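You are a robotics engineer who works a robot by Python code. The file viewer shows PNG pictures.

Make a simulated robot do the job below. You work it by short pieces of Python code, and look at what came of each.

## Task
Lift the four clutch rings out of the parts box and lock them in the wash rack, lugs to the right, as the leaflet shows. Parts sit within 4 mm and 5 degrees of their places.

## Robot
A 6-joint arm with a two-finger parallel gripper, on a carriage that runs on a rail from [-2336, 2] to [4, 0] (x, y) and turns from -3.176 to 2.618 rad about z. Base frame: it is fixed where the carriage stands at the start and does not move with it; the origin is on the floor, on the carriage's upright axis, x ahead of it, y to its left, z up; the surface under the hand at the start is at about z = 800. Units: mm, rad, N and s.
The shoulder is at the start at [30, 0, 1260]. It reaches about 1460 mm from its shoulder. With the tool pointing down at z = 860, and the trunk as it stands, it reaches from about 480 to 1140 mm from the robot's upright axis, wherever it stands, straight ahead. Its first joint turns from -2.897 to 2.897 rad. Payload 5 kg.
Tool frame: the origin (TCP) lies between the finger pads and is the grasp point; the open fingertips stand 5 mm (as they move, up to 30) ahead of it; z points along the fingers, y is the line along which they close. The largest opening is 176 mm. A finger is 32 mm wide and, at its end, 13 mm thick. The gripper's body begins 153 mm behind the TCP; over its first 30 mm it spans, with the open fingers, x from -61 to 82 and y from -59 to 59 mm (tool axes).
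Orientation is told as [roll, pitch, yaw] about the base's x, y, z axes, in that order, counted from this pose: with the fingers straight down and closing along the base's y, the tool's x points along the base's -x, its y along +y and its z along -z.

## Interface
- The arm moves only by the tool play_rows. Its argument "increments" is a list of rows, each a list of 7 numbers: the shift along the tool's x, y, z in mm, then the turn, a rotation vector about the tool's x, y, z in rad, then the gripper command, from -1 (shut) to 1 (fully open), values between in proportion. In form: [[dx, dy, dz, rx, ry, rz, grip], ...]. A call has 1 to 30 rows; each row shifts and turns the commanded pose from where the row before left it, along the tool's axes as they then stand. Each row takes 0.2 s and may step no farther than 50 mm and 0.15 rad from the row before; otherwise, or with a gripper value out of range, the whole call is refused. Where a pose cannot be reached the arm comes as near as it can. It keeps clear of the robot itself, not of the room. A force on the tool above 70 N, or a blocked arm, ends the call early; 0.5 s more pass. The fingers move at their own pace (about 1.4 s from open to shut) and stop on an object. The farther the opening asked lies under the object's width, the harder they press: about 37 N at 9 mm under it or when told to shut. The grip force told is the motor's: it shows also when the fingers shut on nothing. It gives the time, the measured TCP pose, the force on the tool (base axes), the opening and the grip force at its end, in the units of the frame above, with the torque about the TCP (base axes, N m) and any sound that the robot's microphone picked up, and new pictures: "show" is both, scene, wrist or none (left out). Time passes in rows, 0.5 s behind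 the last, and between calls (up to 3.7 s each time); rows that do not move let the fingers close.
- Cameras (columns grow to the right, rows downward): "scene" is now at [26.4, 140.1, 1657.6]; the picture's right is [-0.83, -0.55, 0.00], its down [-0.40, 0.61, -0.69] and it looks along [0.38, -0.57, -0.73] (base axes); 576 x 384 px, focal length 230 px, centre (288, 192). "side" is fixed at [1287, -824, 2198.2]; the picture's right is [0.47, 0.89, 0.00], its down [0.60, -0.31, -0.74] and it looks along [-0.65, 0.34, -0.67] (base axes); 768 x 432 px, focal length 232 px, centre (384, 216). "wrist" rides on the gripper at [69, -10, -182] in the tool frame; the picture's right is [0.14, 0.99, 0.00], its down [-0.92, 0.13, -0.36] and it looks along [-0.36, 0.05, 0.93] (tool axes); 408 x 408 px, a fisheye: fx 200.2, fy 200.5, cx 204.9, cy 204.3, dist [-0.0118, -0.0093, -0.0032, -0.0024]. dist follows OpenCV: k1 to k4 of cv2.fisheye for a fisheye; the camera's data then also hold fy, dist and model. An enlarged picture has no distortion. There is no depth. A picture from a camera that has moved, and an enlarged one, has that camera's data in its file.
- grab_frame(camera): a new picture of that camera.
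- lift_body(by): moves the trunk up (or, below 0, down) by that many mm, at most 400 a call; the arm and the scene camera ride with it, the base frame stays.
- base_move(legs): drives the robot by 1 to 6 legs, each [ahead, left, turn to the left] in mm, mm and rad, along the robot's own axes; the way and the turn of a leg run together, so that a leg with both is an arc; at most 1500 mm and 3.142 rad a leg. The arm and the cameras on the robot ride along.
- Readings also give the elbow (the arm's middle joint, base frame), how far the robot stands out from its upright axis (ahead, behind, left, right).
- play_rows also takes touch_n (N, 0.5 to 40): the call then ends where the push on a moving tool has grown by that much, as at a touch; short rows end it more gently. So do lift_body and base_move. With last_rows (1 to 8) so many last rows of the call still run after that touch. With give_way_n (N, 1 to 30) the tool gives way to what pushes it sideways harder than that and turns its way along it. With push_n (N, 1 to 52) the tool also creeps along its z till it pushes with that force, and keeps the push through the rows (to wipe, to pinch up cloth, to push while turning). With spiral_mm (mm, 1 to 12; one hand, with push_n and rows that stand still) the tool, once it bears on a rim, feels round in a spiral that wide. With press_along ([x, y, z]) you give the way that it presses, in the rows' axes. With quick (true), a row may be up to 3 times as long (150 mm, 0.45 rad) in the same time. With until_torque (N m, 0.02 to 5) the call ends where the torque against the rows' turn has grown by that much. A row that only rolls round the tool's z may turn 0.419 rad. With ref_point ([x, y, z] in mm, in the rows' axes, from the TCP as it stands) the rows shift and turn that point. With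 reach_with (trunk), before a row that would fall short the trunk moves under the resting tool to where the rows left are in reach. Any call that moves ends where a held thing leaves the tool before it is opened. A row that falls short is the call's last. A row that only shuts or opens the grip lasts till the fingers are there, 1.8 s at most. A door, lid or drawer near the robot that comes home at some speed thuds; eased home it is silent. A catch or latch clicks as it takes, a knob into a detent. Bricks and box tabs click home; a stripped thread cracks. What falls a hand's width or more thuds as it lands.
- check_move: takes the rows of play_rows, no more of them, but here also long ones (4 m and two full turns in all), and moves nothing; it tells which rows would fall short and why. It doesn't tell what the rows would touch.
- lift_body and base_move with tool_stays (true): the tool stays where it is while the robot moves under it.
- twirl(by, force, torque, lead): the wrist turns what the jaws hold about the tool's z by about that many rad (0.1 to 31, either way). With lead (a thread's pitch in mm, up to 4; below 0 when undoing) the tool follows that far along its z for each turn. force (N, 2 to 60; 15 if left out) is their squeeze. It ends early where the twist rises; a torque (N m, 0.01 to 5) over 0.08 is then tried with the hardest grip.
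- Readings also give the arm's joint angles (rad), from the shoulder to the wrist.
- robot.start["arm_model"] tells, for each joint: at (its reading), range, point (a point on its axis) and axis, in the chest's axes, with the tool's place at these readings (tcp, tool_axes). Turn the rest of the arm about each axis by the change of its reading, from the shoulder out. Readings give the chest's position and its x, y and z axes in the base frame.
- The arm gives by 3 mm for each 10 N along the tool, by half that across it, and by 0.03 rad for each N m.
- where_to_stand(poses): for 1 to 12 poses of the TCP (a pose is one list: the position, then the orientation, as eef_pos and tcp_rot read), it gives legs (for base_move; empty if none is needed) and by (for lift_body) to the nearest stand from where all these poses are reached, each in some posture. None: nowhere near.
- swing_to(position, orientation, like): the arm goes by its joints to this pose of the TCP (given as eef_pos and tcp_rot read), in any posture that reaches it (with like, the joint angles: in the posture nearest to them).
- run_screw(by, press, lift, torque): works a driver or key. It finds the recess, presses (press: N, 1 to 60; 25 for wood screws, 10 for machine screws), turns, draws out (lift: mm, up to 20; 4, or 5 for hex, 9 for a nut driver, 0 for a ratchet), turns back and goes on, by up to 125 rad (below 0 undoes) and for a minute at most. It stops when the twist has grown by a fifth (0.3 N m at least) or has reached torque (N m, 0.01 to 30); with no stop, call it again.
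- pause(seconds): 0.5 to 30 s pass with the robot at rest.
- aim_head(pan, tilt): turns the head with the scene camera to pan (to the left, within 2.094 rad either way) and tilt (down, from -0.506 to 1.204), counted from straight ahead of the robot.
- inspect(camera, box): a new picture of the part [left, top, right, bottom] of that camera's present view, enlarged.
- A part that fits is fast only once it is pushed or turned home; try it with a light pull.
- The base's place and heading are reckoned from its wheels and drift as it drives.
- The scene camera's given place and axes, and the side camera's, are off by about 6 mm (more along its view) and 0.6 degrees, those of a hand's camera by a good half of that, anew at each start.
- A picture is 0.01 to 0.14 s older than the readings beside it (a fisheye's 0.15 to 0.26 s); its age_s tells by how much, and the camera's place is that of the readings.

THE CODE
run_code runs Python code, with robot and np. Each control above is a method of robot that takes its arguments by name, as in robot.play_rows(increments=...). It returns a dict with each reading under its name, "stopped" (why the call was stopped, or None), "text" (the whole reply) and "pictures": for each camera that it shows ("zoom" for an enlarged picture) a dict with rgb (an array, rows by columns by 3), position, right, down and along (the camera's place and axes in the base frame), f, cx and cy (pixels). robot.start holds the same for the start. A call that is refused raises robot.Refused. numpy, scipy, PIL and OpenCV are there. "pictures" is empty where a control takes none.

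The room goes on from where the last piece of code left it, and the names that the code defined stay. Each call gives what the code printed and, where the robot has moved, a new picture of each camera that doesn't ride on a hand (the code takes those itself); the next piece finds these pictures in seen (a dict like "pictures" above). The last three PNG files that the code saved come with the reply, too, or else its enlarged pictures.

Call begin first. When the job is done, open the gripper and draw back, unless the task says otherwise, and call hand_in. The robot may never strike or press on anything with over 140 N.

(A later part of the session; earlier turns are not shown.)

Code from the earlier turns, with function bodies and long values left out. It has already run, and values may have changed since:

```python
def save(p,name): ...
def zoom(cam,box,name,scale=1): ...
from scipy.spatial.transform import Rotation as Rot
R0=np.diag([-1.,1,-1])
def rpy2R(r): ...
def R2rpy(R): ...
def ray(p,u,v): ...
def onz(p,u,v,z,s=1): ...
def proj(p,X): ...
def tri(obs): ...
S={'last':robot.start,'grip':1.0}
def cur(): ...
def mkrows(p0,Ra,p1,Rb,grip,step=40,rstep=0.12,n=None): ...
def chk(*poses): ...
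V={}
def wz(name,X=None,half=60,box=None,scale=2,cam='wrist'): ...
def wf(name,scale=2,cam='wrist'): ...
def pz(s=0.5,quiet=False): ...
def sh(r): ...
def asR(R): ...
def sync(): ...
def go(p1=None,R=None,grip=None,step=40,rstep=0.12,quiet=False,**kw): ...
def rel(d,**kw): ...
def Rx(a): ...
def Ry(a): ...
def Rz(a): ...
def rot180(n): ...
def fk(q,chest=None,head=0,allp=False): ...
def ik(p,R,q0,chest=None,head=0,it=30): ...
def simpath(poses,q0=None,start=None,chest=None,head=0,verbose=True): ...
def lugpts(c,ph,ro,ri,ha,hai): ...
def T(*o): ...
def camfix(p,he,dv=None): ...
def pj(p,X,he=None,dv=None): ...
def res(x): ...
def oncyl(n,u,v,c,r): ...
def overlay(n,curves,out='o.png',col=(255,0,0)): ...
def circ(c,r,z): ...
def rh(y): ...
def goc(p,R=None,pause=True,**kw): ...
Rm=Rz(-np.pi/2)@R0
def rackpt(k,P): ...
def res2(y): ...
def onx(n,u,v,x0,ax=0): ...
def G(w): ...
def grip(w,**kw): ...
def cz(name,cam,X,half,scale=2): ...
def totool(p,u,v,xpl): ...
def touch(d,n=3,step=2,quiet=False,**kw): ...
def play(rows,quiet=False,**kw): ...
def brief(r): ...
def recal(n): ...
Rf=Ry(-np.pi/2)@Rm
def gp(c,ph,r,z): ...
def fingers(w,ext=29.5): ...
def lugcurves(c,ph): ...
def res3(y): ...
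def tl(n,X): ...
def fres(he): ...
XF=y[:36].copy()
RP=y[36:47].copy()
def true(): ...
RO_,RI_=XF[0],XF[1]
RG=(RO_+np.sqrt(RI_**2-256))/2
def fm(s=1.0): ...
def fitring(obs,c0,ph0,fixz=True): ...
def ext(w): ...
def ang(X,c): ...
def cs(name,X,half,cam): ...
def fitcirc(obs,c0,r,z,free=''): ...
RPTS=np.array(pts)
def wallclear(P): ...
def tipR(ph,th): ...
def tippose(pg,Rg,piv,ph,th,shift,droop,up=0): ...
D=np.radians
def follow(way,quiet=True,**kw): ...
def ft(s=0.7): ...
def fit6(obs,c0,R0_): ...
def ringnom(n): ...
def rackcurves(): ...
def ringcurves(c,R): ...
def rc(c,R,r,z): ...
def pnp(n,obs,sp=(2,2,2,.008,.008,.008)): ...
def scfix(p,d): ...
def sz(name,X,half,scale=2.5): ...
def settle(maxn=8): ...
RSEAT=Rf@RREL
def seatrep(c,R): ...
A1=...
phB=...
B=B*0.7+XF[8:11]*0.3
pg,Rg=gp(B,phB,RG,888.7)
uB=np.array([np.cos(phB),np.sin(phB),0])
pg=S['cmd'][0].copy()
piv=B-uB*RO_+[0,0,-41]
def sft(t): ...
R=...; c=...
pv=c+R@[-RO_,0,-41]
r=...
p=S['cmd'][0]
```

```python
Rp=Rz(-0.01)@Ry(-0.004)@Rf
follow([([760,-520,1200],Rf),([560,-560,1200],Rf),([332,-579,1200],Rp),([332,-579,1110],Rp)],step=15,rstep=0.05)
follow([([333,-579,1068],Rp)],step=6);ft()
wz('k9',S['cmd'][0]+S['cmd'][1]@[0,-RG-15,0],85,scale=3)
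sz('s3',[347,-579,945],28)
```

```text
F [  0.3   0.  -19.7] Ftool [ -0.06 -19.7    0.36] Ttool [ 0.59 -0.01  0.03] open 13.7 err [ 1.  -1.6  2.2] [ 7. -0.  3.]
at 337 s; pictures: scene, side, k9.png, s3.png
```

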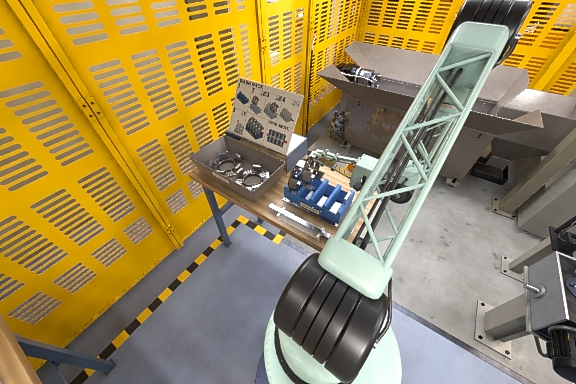

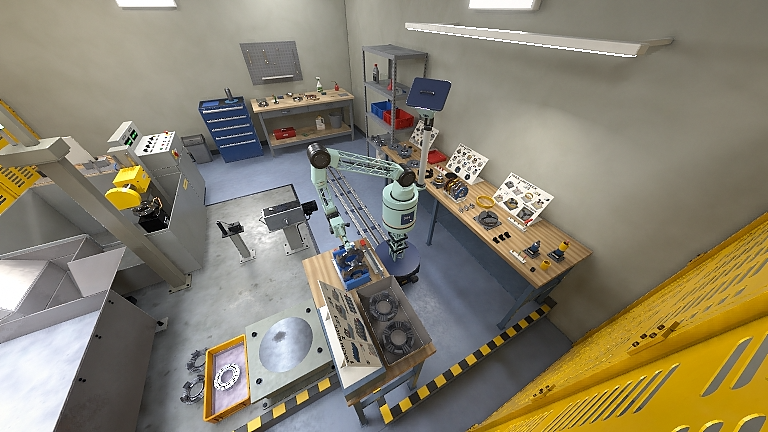

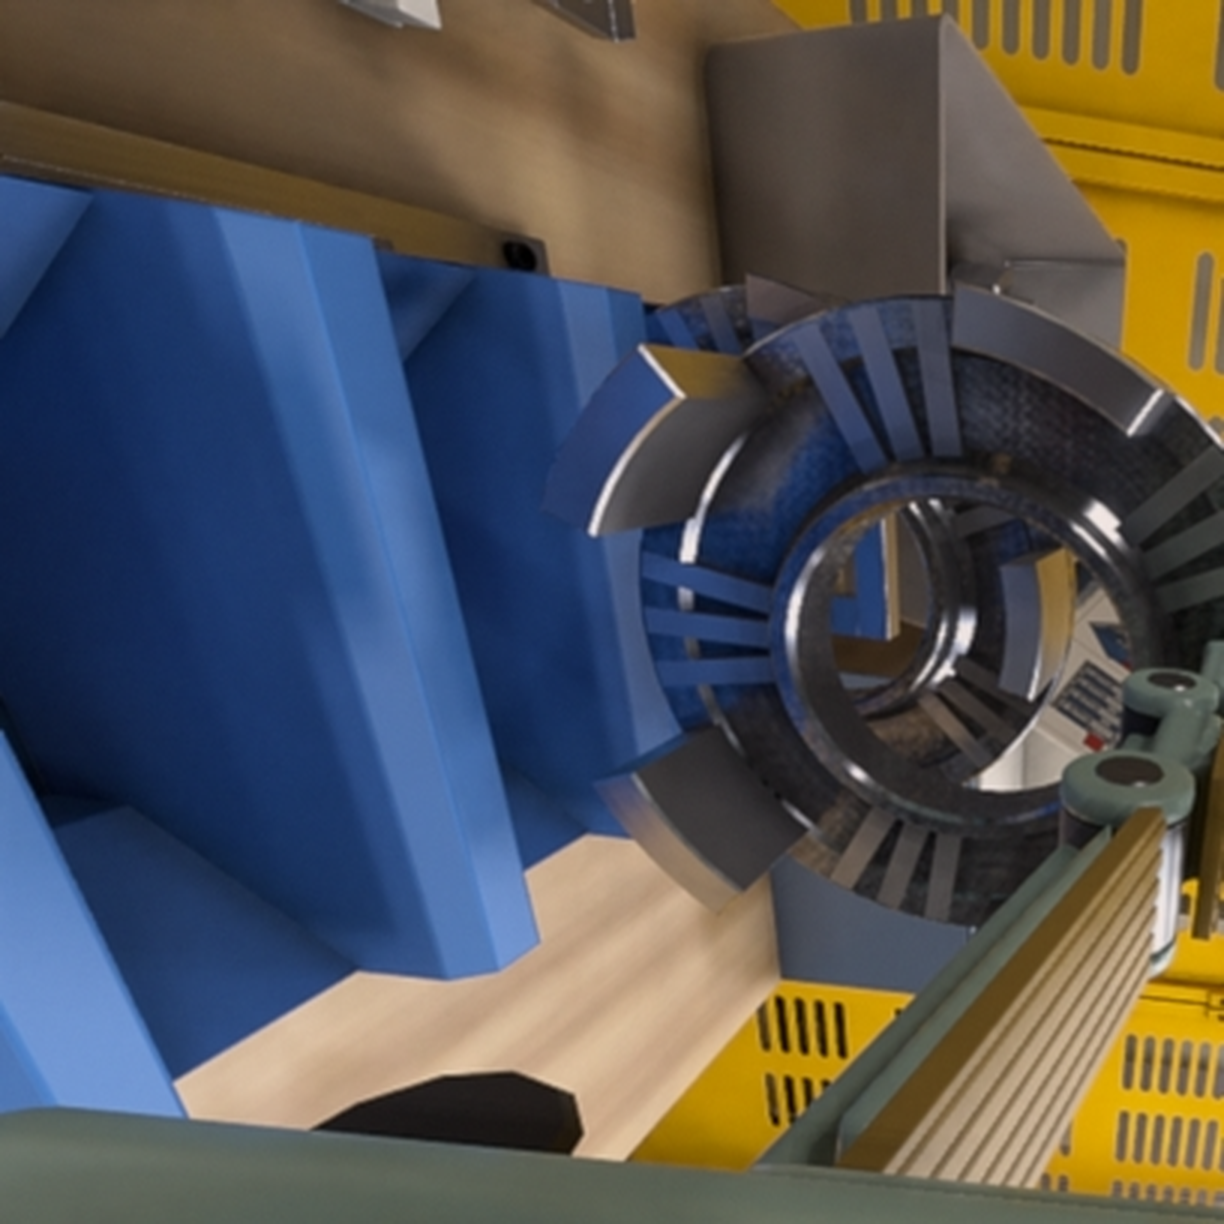

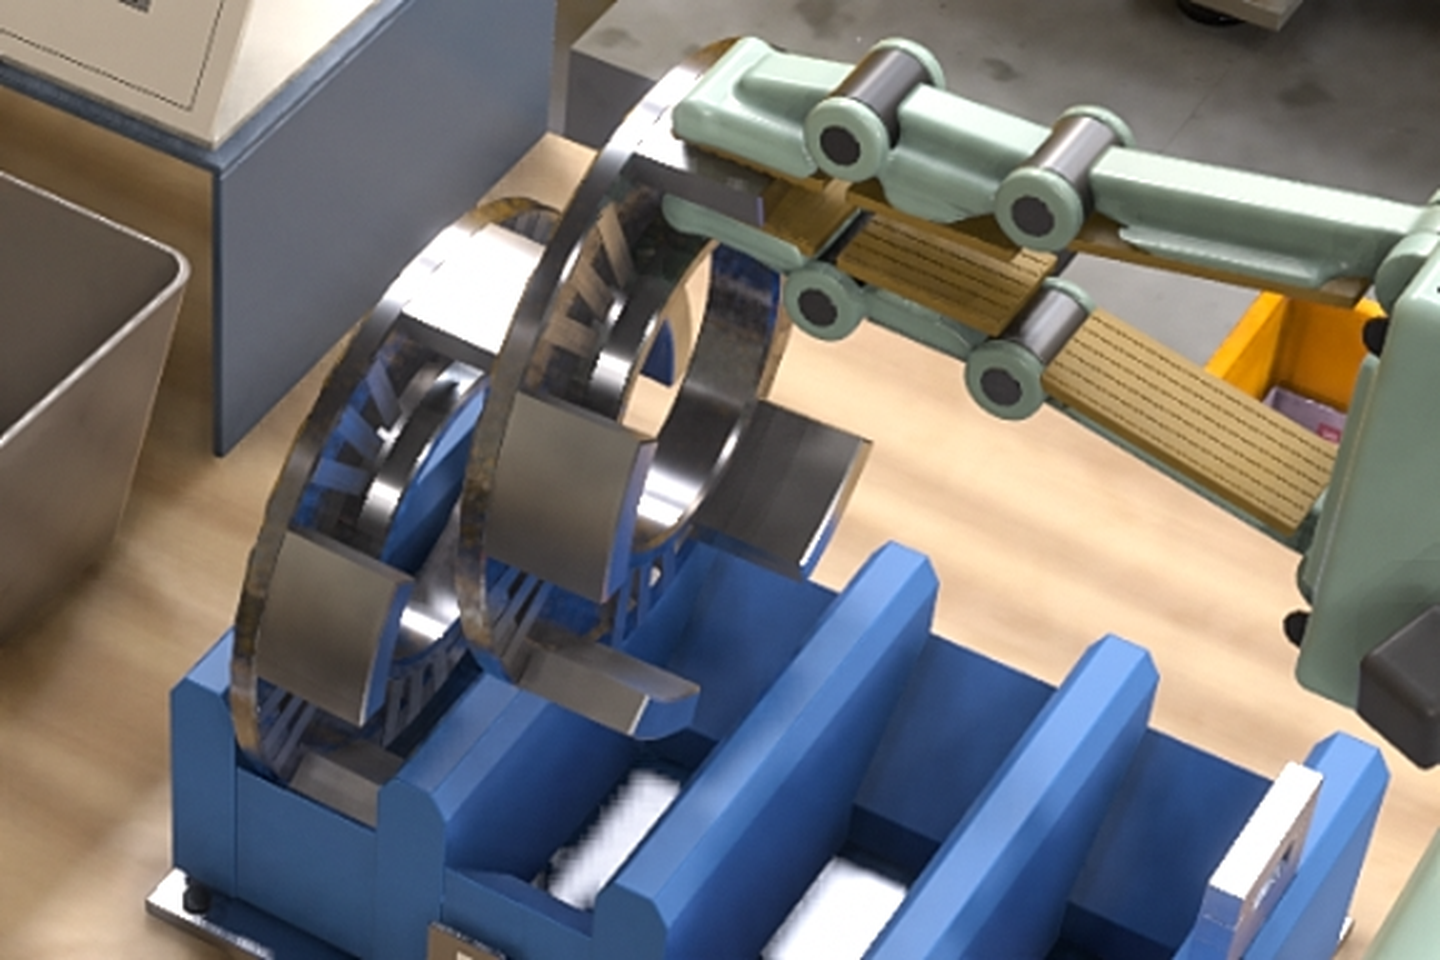

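```python
V['k9']['dv']=pnp('k9',{'2Nm':(301,223),'2Np':(372,237),'2Fm':(498,970),'2Fp':(540,944),'3Np':(640,294),'3Nm':(608,288)})
c,R=fit6({'k9':[(641,344),(685,397),(593,538),(955,281),(951,342),(1163,389),(1130,437),(595,784),(634,772),(718,912),(746,888)],'s3':[(640,444),(603,601),(873,441),(633,737),(650,701),(699,689)]},*ringnom('k9'));seatrep(c,R)
def correct(c,R,slot,extra=0.7):
    xt=RP[0]+RP[4]*(2.5-slot)-20.5+extra
    rv=Rot.from_matrix(RSEAT@R.T).as_rotvec();Dm=Rot.from_rotvec(rv).as_matrix()
    p,Rc=S['cmd'];pn=c+Dm@(p-c)+[xt-c[0],RP[1]+0.3-c[1],0]
    print('shift',pn-p,'rot',np.degrees(rv));assert np.linalg.norm(pn-p)<10 and np.linalg.norm(rv)<0.1
    follow([(pn,Dm@Rc)]);return ft()
def lower():
    r=touch([0,0,1000-S['cmd'][0][2]],6,3);ft()
    assert not r['stopped']
    r=touch([0,0,-16],6,1);ft();print(S['cmd'][0])
    assert r['stopped']
correct(c,R,2);lower()
settle();print(S['cmd'][0]);sz('s3',[310,-579,925],36)
```

```text
dv [-2.58 -0.08 -0.61] [-1.9   0.21  0.76] res [-2. -1.  1.  1.  0.  2.  0. -2.  2.  1. -1. -0.]
centre [ 332.01 -580.21  987.5 ] axis [-1.   -0.01  0.03] tilt 88.3 rms 2.5 | in tool: c [ -0.67 -82.29  -2.61] rot deg [ 1.52  1.08 -0.17]
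seat: centre [ 332.01 -580.21  987.5 ] rot deg [0.02 1.68 0.5 ]
shift [-1.6   0.86 -0.01] rot [-0.02 -1.68 -0.5 ]
  F [  0.4  -0.2 -19.8] Ftool [ -0.21 -19.8   -0.15] Ttool [ 0.66 -0.03 -0.01] open 13.7 err [ 0.7 -1.6  2.2] [5. 1. 1.]
t 343.5 pos [331.6, -579.8, 1000.3] err [ 0.2 -1.7  0.3] [2. 4. 2.] F [0.0, -0.6, -19.9] T [0.0, 0.59, 0.07] open 13.7 gf 36.7 stop None
  F [ -0.5   0.4 -19.6] Ftool [  0.37 -19.58  -1.04] Ttool [ 0.62 -0.03  0.01] open 13.7 err [ 0.3 -1.4  0.7] [ 6. -0.  1.]
t 347.6 pos [331.9, -579.3, 989.9] err [ 0.5 -1.2 -0.4] [3. 3. 1.] F [0.1, 1.8, -16.1] T [0.07, 0.5, -0.05] open 13.7 gf 36.7 stop stopped in row 14: the force on the tool changed by as much as was ask
  F [  0.9   0.8 -16.1] Ftool [  0.77 -16.12   0.4 ] Ttool [0.45 0.11 0.13] open 13.7 err [ 0.4 -1.2 -0.4] [3. 0. 3.]
[ 331.4  -578.14  990.34]
  F [ -0.3  -1.6 -10.4] Ftool [ -1.64 -10.38  -0.6 ] Ttool [ 0.43 -0.27 -0.1 ] open 13.7 err [ 0.2 -1.7  1.5] [ 1. -2.  3.]
  F [-1.  -1.1 -6.1] Ftool [-1.13 -6.05 -1.22] Ttool [0.28 0.2  0.13] open 13.7 err [-0.1 -1.4  2.4] [-7. -1.  2.]
  F [-0.1 -0.1 -6.1] Ftool [-0.11 -6.09 -0.36] Ttool [0.25 0.2  0.14] open 13.7 err [ 0.  -1.2  3.3] [-9. -1.  2.]
  F [-2.  -0.4 -0.6] Ftool [-0.44 -0.52 -2.02] Ttool [0.23 0.14 0.08] open 13.7 err [-0.6 -1.2  4.2] [-9. -0. -0.]
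[ 331.34 -578.54  986.34]
at 352 s; pictures: scene, side, s3.png
```

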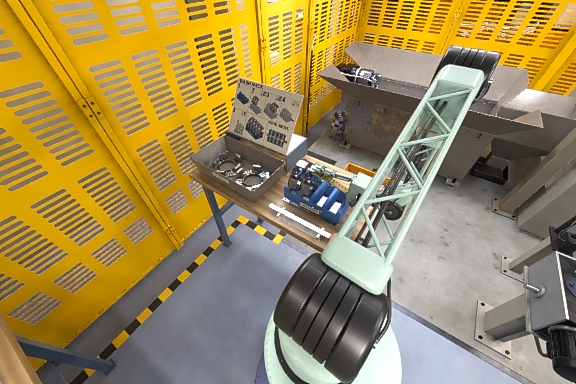

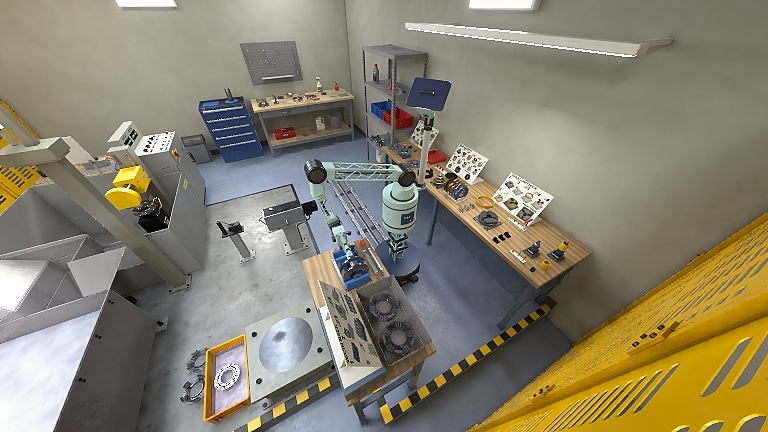

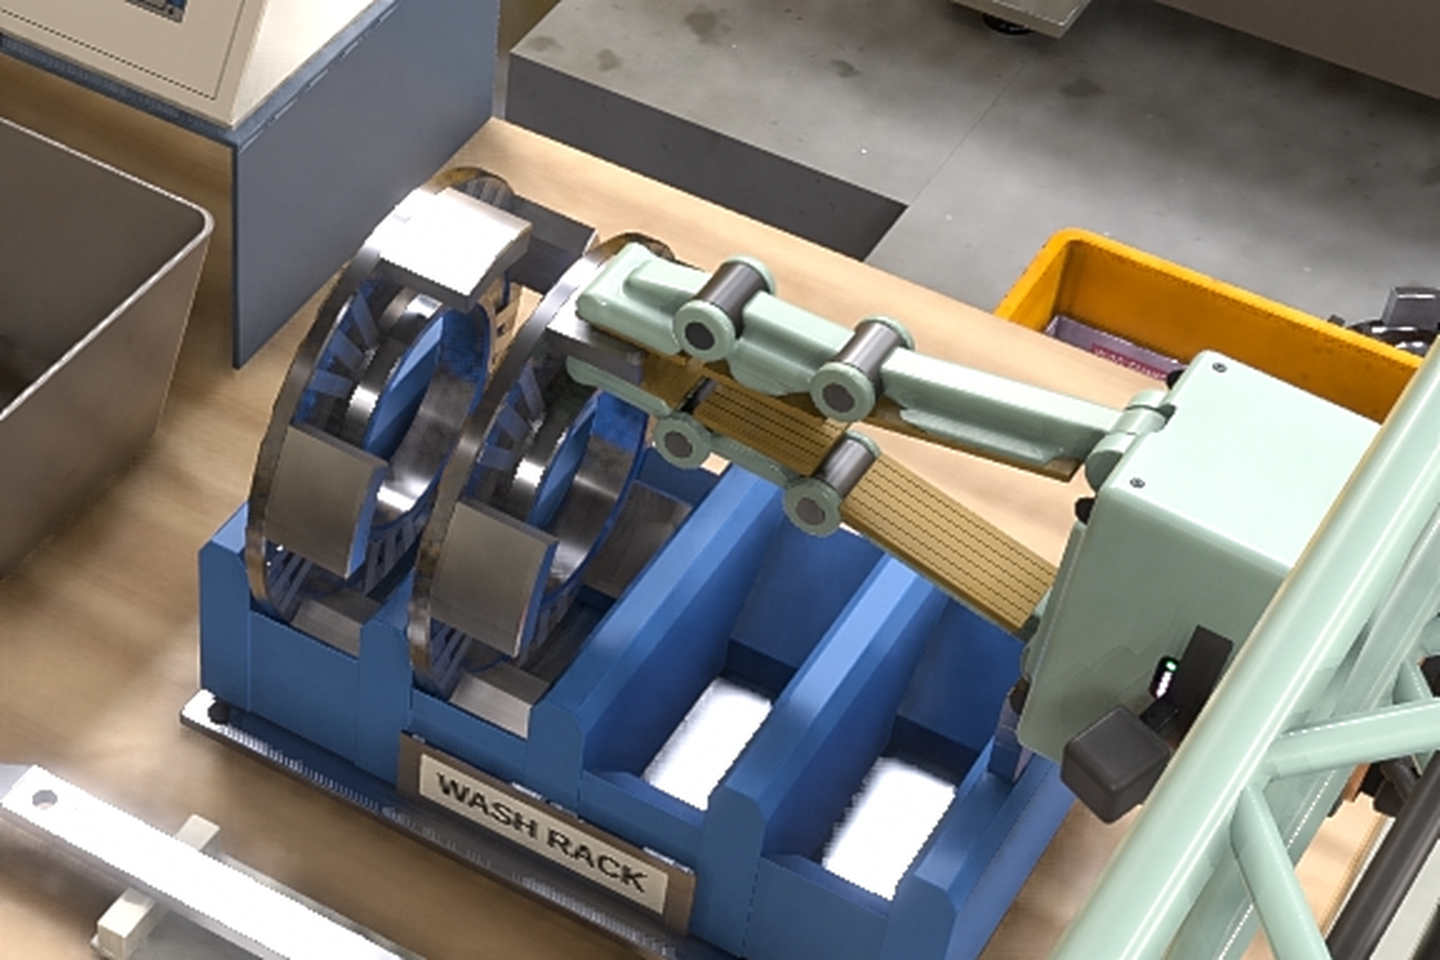

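```python
def release():
    grip(19,quiet=True);ft();grip(27,quiet=True);ft()
    p=S['cmd'][0].copy();Rw=Ry(0.02)@Rf
    follow([(p+[-2,0,3.5],Rw)],step=3,rstep=0.02);ft()
    follow([(p+[-42,0,5],Rw)],step=5,quiet=False)
    follow([(p+[-55,0,50],Rf)],step=10,quiet=False);pz(0.6,True)
    return p
p=release()
wz('c1',[p[0]+9,-579.7,930],70,scale=3);sz('s3',[p[0],-579,910],26)
```

```text
F [-0.3  0.  -0.7] Ftool [-0.01 -0.69 -0.32] Ttool [-0.   -0.02 -0.02] open 19.0 err [-0.1 -1.1  2.1] [-1. -0.  2.]
  F [ 0.5 -1.2 -0.2] Ftool [-1.19 -0.22  0.52] Ttool [ 0.02 -0.03 -0.02] open 26.9 err [-0.1 -1.1  2. ] [-1. -0.  2.]
  F [ 0.2  0.  -0.1] Ftool [-0.  -0.1  0.2] Ttool [-0.02  0.01 -0.02] open 26.9 err [ 1.3 -1.1  0.1] [ 1.  1. -1.]
t 360.5 pos [290.0, -580.1, 990.8] err [ 0.7 -1.6 -0.5] [-1.  1. -1.] F [0.2, 0.4, 0.2] T [0.01, 0.01, -0.03] open 26.9 gf 0.0 stop None
t 362.1 pos [277.2, -579.6, 1035.4] err [ 0.9 -1.1 -0.9] [ 3.  7. -4.] F [0.3, -0.3, 0.8] T [0.0, 0.0, 0.02] open 26.9 gf 0.0 stop None
at 363 s; pictures: scene, side, c1.png, s3.png
```

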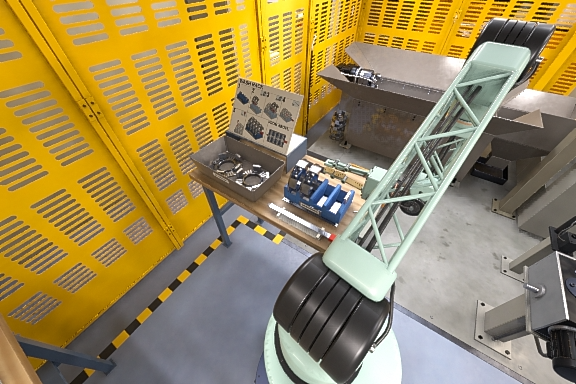

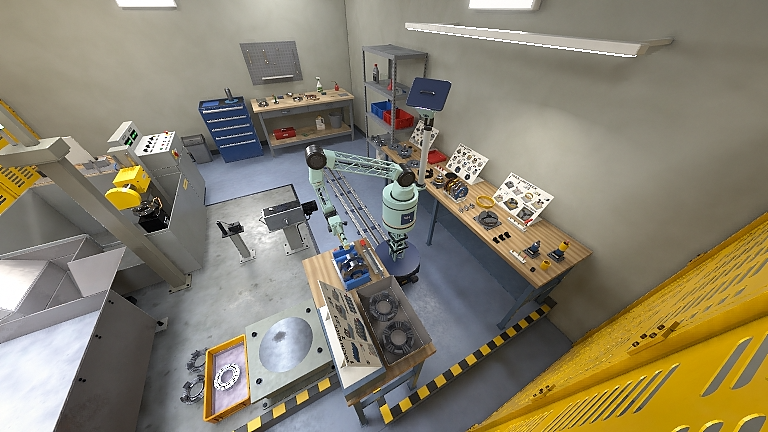

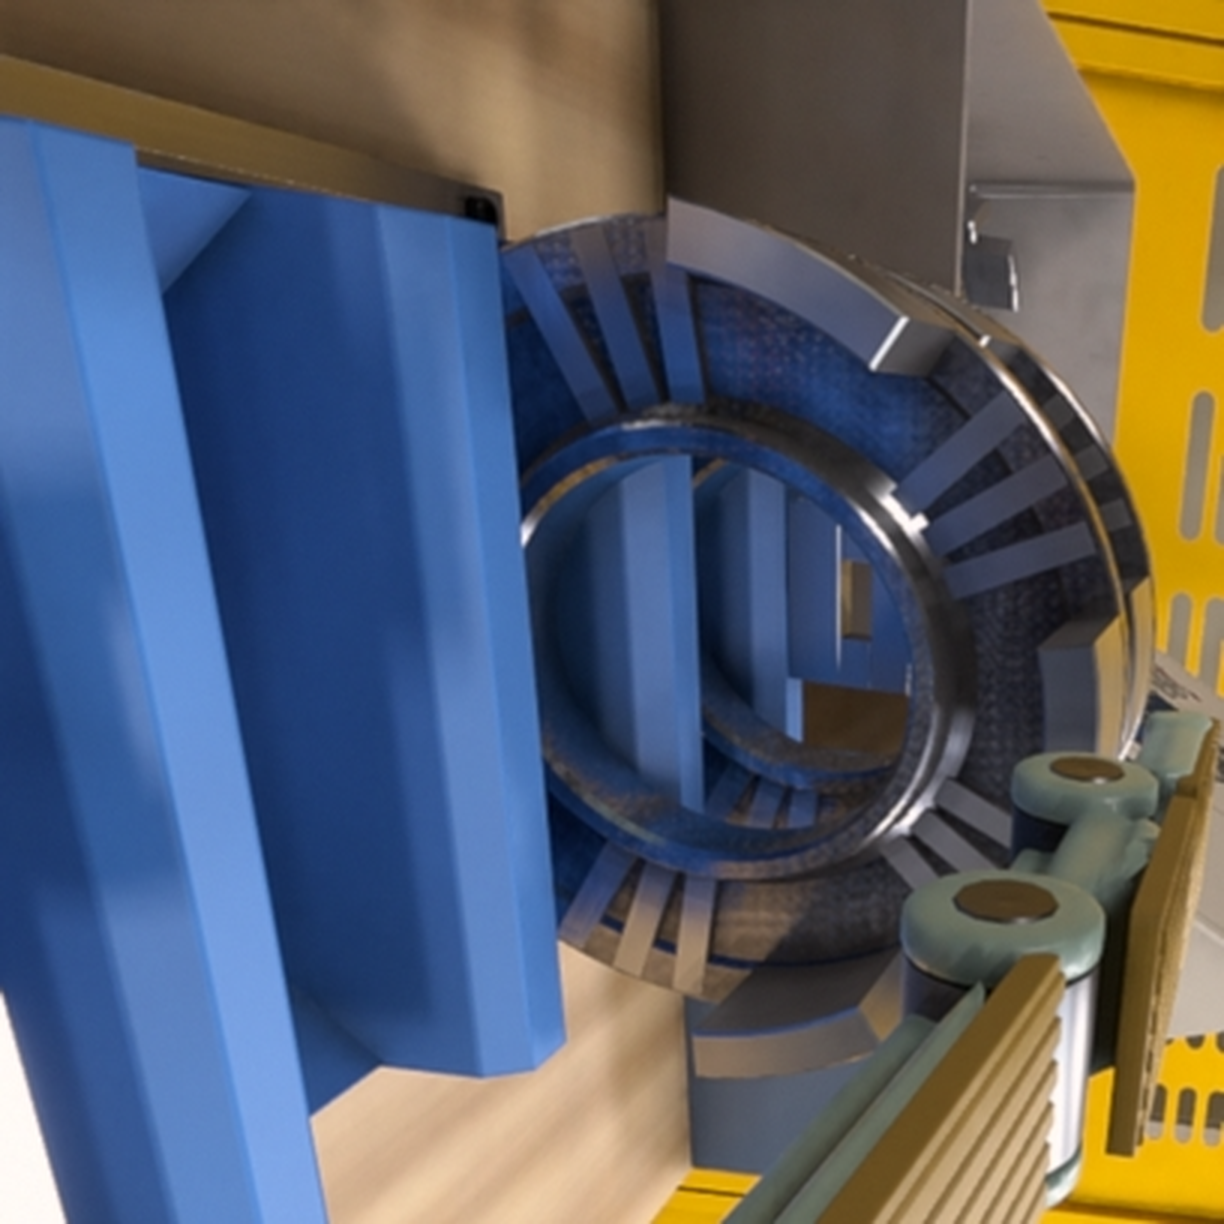

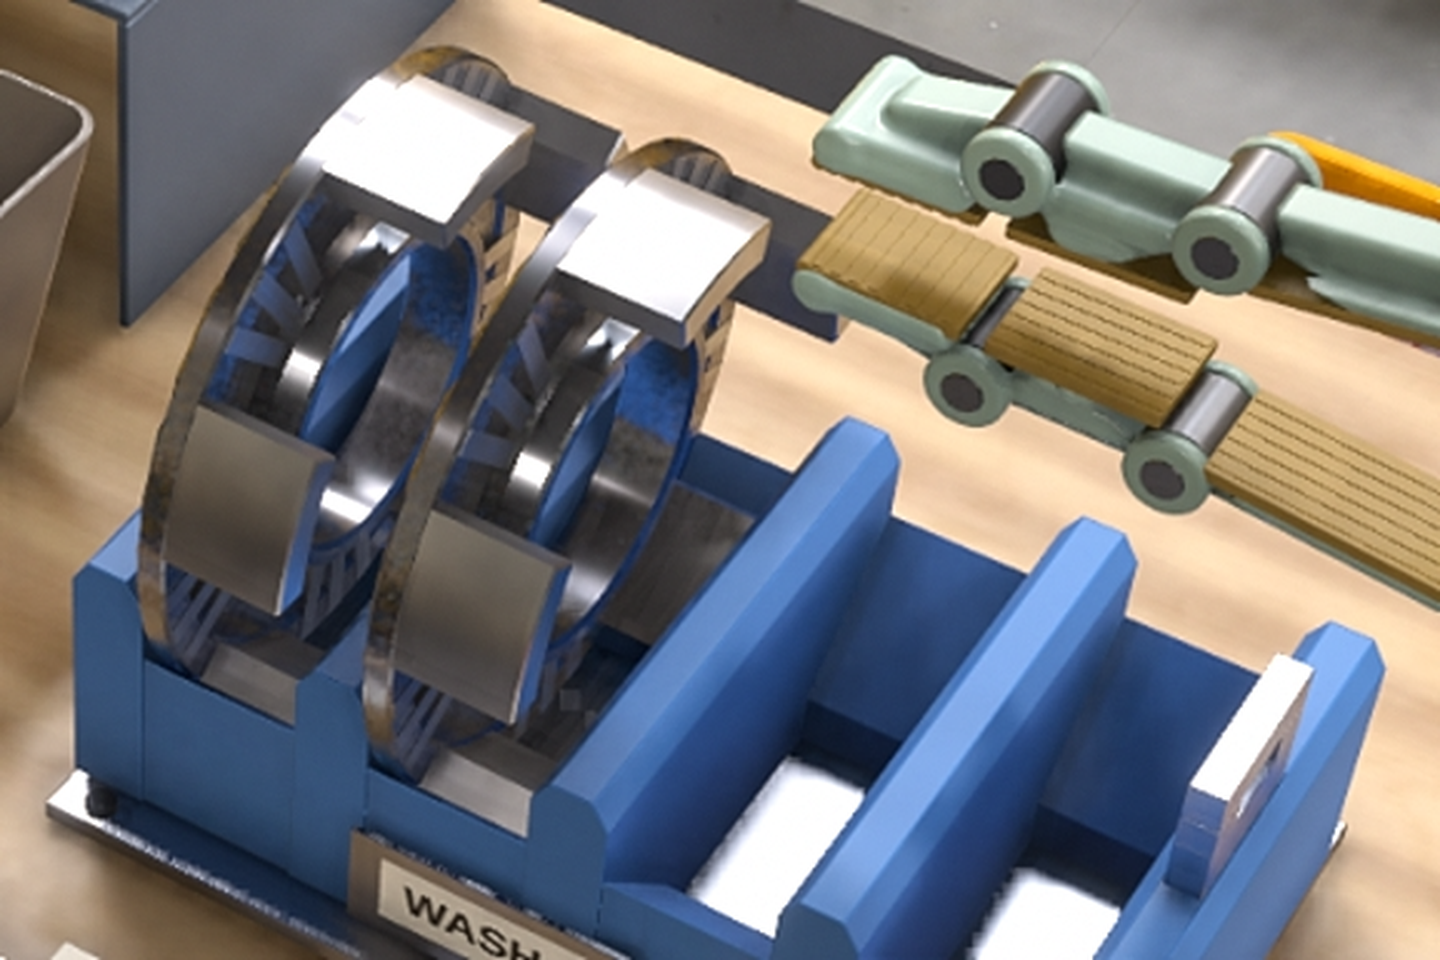

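```python
V['c1']['dv']=pnp('c1',{'2Nm':(448,216),'2Np':(494,225),'2Fm':(533,1073),'2Fp':(566,1042),'1Np':(133,147),'1Nm':(27,119)})
c,R=fit6({'c1':[(669,195),(668,262),(907,318),(872,371),(1091,646),(1041,648),(696,1075),(695,1036),(880,1050),(858,1010)],'s3':[(684,320),(770,218),(555,564),(511,724),(571,565)]},[332,-579.7,908],RSEAT);seatrep(c,R)
B1=np.array([869.5,-510.5,848]);phB1=D(43.7)
pg,Rg=gp(B1,phB1,RG,845)
follow([([290,-579,1150],Rf),([560,-520,1150],Ry(-0.8)@Rm),([760,-480,1080],Rg),(pg+[0,0,150],Rg)],step=30,rstep=0.1)
goc(pg+[0,0,100],Rg,grip=G(24),step=15)
wz('b5',B1+[12,12,0],72,scale=3)
```

```text
dv [-1.92 -0.17 -1.26] [-3.44 -0.48 -3.85] res [ 0.  0.  1.  2.  0. -1. -0.  1. -3. -3.  1.  2.]
centre [ 331.7  -579.29  907.55] axis [-1.    0.01 -0.01] tilt 90.6 rms 1.7 | in tool: c [  -1.67 -128.21   53.05] rot deg [-0.94 -0.31  0.08]
seat: centre [ 331.7  -579.29  907.55] rot deg [ 0.31 -0.61 -0.38]
t 371.8 pos [929.4, -455.7, 943.2] err [ 0.3 -2.1 -1.8] [ 7.  7. -2.] F [0.2, -0.2, -0.2] T [-0.01, 0.05, 0.0] open 24.0 gf 0.2 stop None
at 372 s; pictures: scene, side, b5.png
```

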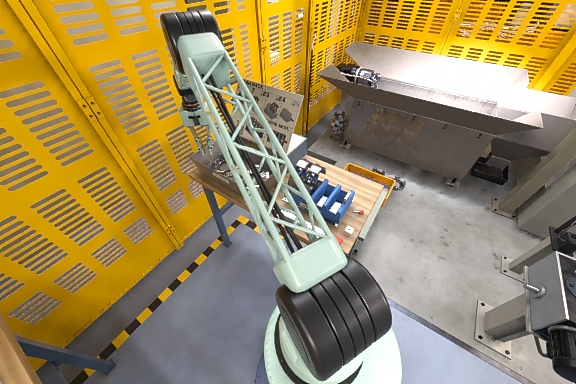

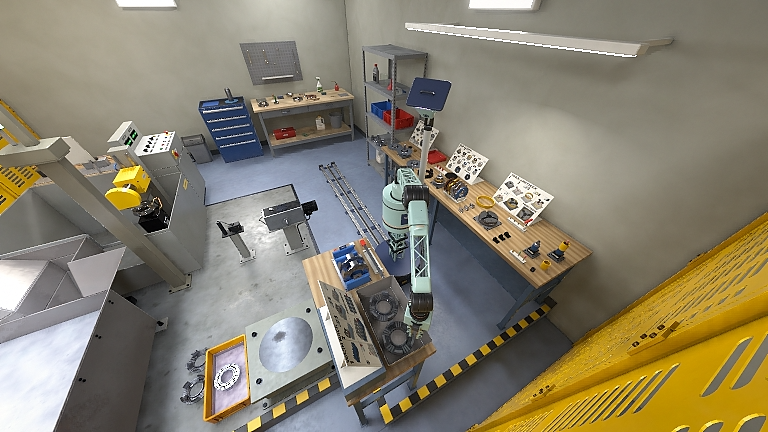

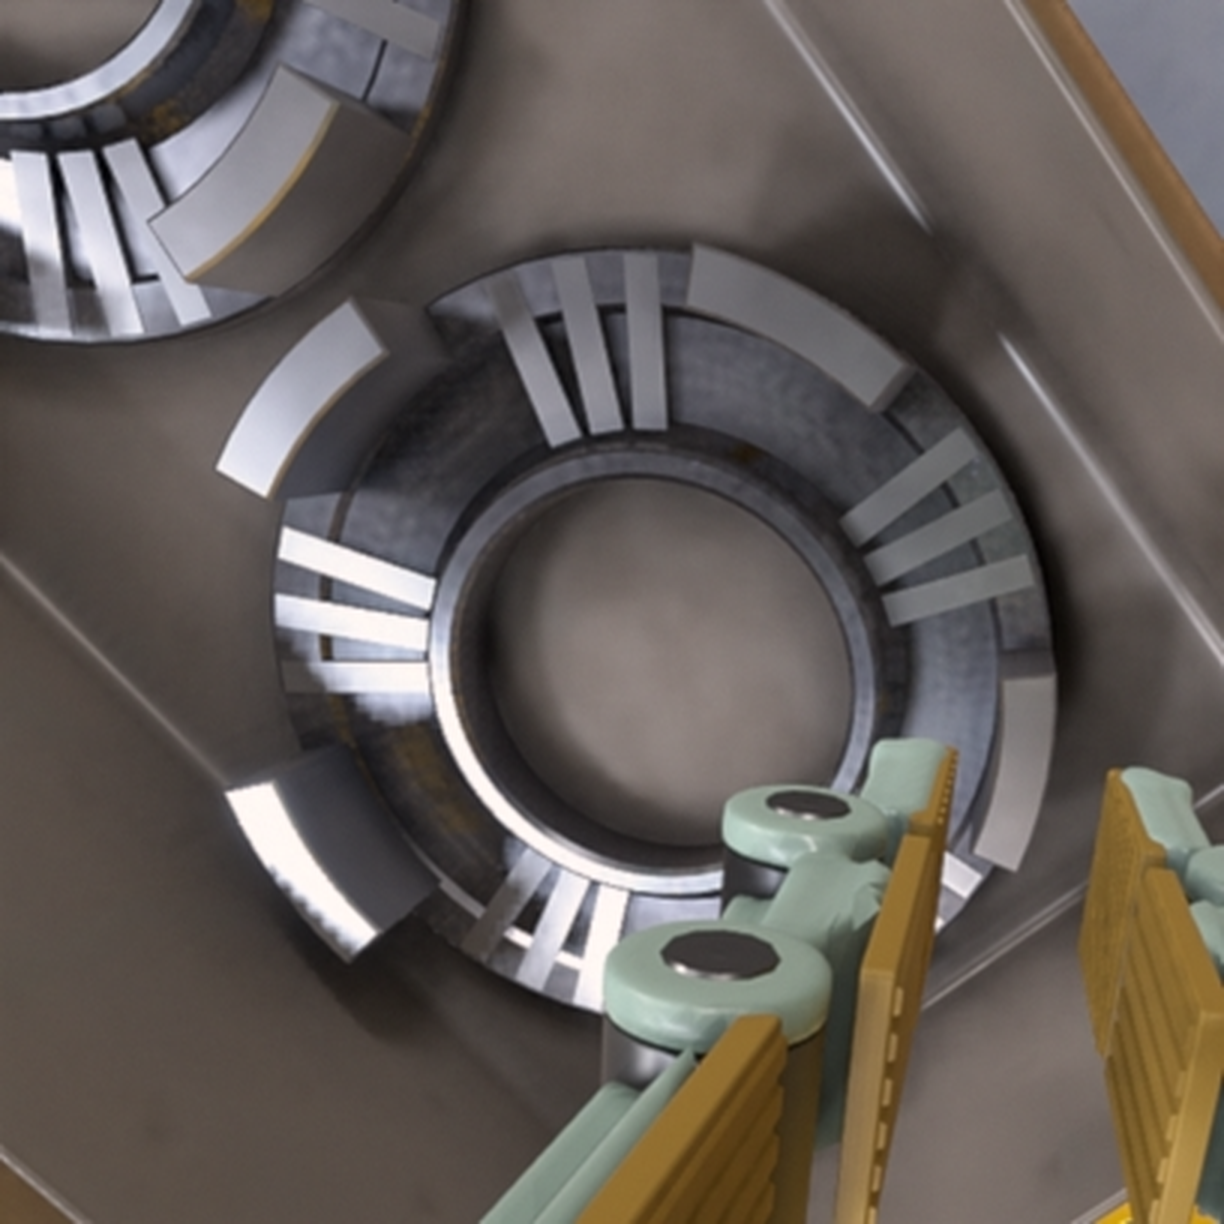

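```python
B1,phB1=fitring({'b5':[(352,298),(216,467),(388,351),(269,497),(695,243),(688,303),(905,365),(868,407),(1054,677),(1003,680),(1015,870),(974,851),(226,792),(272,782),(348,962),(380,933)]},B1,phB1,fixz=False)
B1[2]=847.5
pg,Rg=gp(B1,phB1,RG,B1[2]-3);u=np.array([np.cos(phB1),np.sin(phB1),0]);piv=B1-u*RO_+[0,0,-41]
def ringat(c0,ph,piv,th,shift,up=0):
    u=np.array([np.cos(ph),np.sin(ph),0]);return (RPTS@Rz(ph).T+c0-piv)@tipR(ph,th).T+piv+u*shift+[0,0,up]
def nbr(P,c):
    d=np.hypot(*(P[:,:2]-c[:2]).T)-RO_;up=np.maximum(P[:,2]-c[2],0);return np.where(d>0,np.hypot(d,up),up).min()
def leafclear(p,R):
    pts=[p+R@np.array([x,y,z]) for x,y,z in[(sx,sy,z) for sx in(-40,40) for sy in(-59,59) for z in(-153,-226)]+[(-62,0,-190),(85,0,-190)]]
    w=p-R[:,2]*333;pts=np.array(pts+[w]);rad=np.r_[np.zeros(10),70]
    a=np.array([-665,912.]);b=np.array([-812,1178.]);t=np.clip(((pts[:,1:]-a)@(b-a))/((b-a)@(b-a)),0,1)
    return (np.linalg.norm(pts[:,1:]-(a+t[:,None]*(b-a)),axis=1)-rad).min()
def sf(t): return max(0,t-3)*0.85
for t in(0,10,20,30,40,50,56):
    P=ringat(B1,phB1,piv,D(t),sf(t));pp,RR=tippose(pg,Rg,piv,phB1,D(t),sf(t),0)
    print(t,wallclear(P).round(),round(nbr(P,A1)),'leaf',round(leafclear(pp,RR)),pp.round())
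simpath([(pg,Rg)]+[tippose(pg,Rg,piv,phB1,D(t),sf(t),0) for t in(15,30,40,52)]+[([880,-490,1060],tipR(D(25),D(68))@Rz(D(25)-np.pi/2)@R0),([830,-500,1120],Rf)])
```

```text
fit [ 871.46 -512.82    0.73  846.44] 41.583614398852774 rms 1.4191437553643038
0 [211.  16.  20.  16.] 20 leaf 162 [ 933. -458.  844.]
10 [216.  18.  22.  21.] 19 leaf 153 [ 931. -460.  874.]
20 [220.  22.  26.  25.] 20 leaf 141 [ 926. -464.  901.]
30 [220.  29.  32.  25.] 20 leaf 126 [ 919. -471.  925.]
40 [220.  37.  39.  25.] 20 leaf 107 [ 908. -480.  946.]
50 [220.  46.  47.  24.] 20 leaf 61 [ 896. -491.  962.]
56 [220.  51.  51.  24.] 20 leaf 33 [ 887. -499.  970.]
  -> [ 933.11 -458.11  844.5 ] q [ 0.47  1.21  1.06 -0.    0.87  0.38] margin 0.85 min|q5| 0.87 maxjump 0.03 err 0.0000
  -> [ 929.02 -461.74  887.48] q [0.56 1.13 1.19 0.36 0.78 0.04] margin 0.87 min|q5| 0.78 maxjump 0.08 err 0.0000
  -> [ 918.92 -470.7   924.94] q [ 0.65  1.1   1.27  0.74  0.82 -0.33] margin 0.94 min|q5| 0.78 maxjump 0.08 err 0.0000
  -> [ 908.42 -480.01  945.57] q [ 0.71  1.1   1.3   0.95  0.9  -0.54] margin 0.96 min|q5| 0.84 maxjump 0.08 err 0.0000
  -> [ 892.68 -493.98  964.7 ] q [ 0.79  1.12  1.31  1.14  1.05 -0.73] margin 0.93 min|q5| 0.93 maxjump 0.05 err 0.0000
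  -> [ 880. -490. 1060.] q [ 0.83  1.    1.62  1.64  1.09 -1.01] margin 0.92 min|q5| 1.04 maxjump 0.06 err 0.0000
  -> [ 830. -500. 1120.] q [ 0.82  0.99  2.    2.32  1.47 -1.46] margin 0.54 min|q5| 1.10 maxjump 0.07 err 0.0000
at 372 s; pictures: none, as the robot has not moved
```

```python
def tip2(pg,Rg,piv,ph,th,shift,droop,dy,up=0):
    u=np.array([np.cos(ph),np.sin(ph),0]);p,R=tippose(pg,Rg,piv,ph,th,shift,droop,up);o=piv+u*shift
    return o+Rz(dy)@(p-o),Rz(dy)@R
def dyf(t): return -D(22)*min(1,max(0,(t-15)/35))
for t in(0,10,20,30,40,50,56):
    o=piv+u*sf(t);P=(ringat(B1,phB1,piv,D(t),sf(t))-o)@Rz(dyf(t)).T+o;pp,RR=tip2(pg,Rg,piv,phB1,D(t),sf(t),0,dyf(t))
    print(t,wallclear(P).round(),round(nbr(P,A1)),'leaf',round(leafclear(pp,RR)),pp.round())
simpath([(pg,Rg)]+[tip2(pg,Rg,piv,phB1,D(t),sf(t),0,dyf(t)) for t in(15,30,40,52)])
B1[:2]=B1[:2]*0.8+np.array([869.5,-511.5])*0.2
pg,Rg=gp(B1,phB1,RG,B1[2]-3)
goc(pg+[0,0,38],Rg,step=8)
wz('h3',pg+u*12,48,scale=3);print(tl('h3',[0,0,0])-S['cmd'][0])
overlay('h3',lugcurves(B1,phB1),'o.png')
```

```text
0 [211.  16.  20.  16.] 20 leaf 162 [ 933. -458.  844.]
10 [216.  18.  22.  21.] 19 leaf 153 [ 931. -460.  874.]
20 [222.  20.  29.  22.] 23 leaf 139 [ 932. -470.  901.]
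30 [227.  24.  38.  17.] 27 leaf 122 [ 932. -488.  925.]
40 [230.  34.  46.  15.] 31 leaf 109 [ 925. -504.  946.]
50 [233.  51.  51.  14.] 35 leaf 100 [ 911. -518.  962.]
56 [233.  61.  52.  15.] 35 leaf 92 [ 899. -520.  970.]
  -> [ 933.11 -458.11  844.5 ] q [ 0.47  1.21  1.06 -0.    0.87  0.38] margin 0.85 min|q5| 0.87 maxjump 0.03 err 0.0000
  -> [ 929.02 -461.74  887.48] q [0.56 1.13 1.19 0.36 0.78 0.04] margin 0.87 min|q5| 0.78 maxjump 0.08 err 0.0000
  -> [ 931.65 -487.68  924.94] q [ 0.65  1.09  1.29  0.78  0.73 -0.23] margin 0.94 min|q5| 0.73 maxjump 0.07 err 0.0000
  -> [ 924.61 -504.26  945.57] q [ 0.71  1.06  1.39  1.12  0.71 -0.48] margin 0.98 min|q5| 0.71 maxjump 0.09 err 0.0000
  -> [ 907.32 -518.74  964.7 ] q [ 0.77  1.05  1.53  1.53  0.78 -0.83] margin 1.00 min|q5| 0.72 maxjump 0.11 err 0.0000
t 375.0 pos [933.3, -460.2, 880.5] err [ 0.6 -2.4 -2. ] [3. 5. 1.] F [0.7, 0.3, -0.2] T [0.02, 0.02, 0.0] open 24.0 gf 0.1 stop None
[ 1.67 -2.23 -0.85]
at 376 s; pictures: scene, side, h3.png, o.png
```

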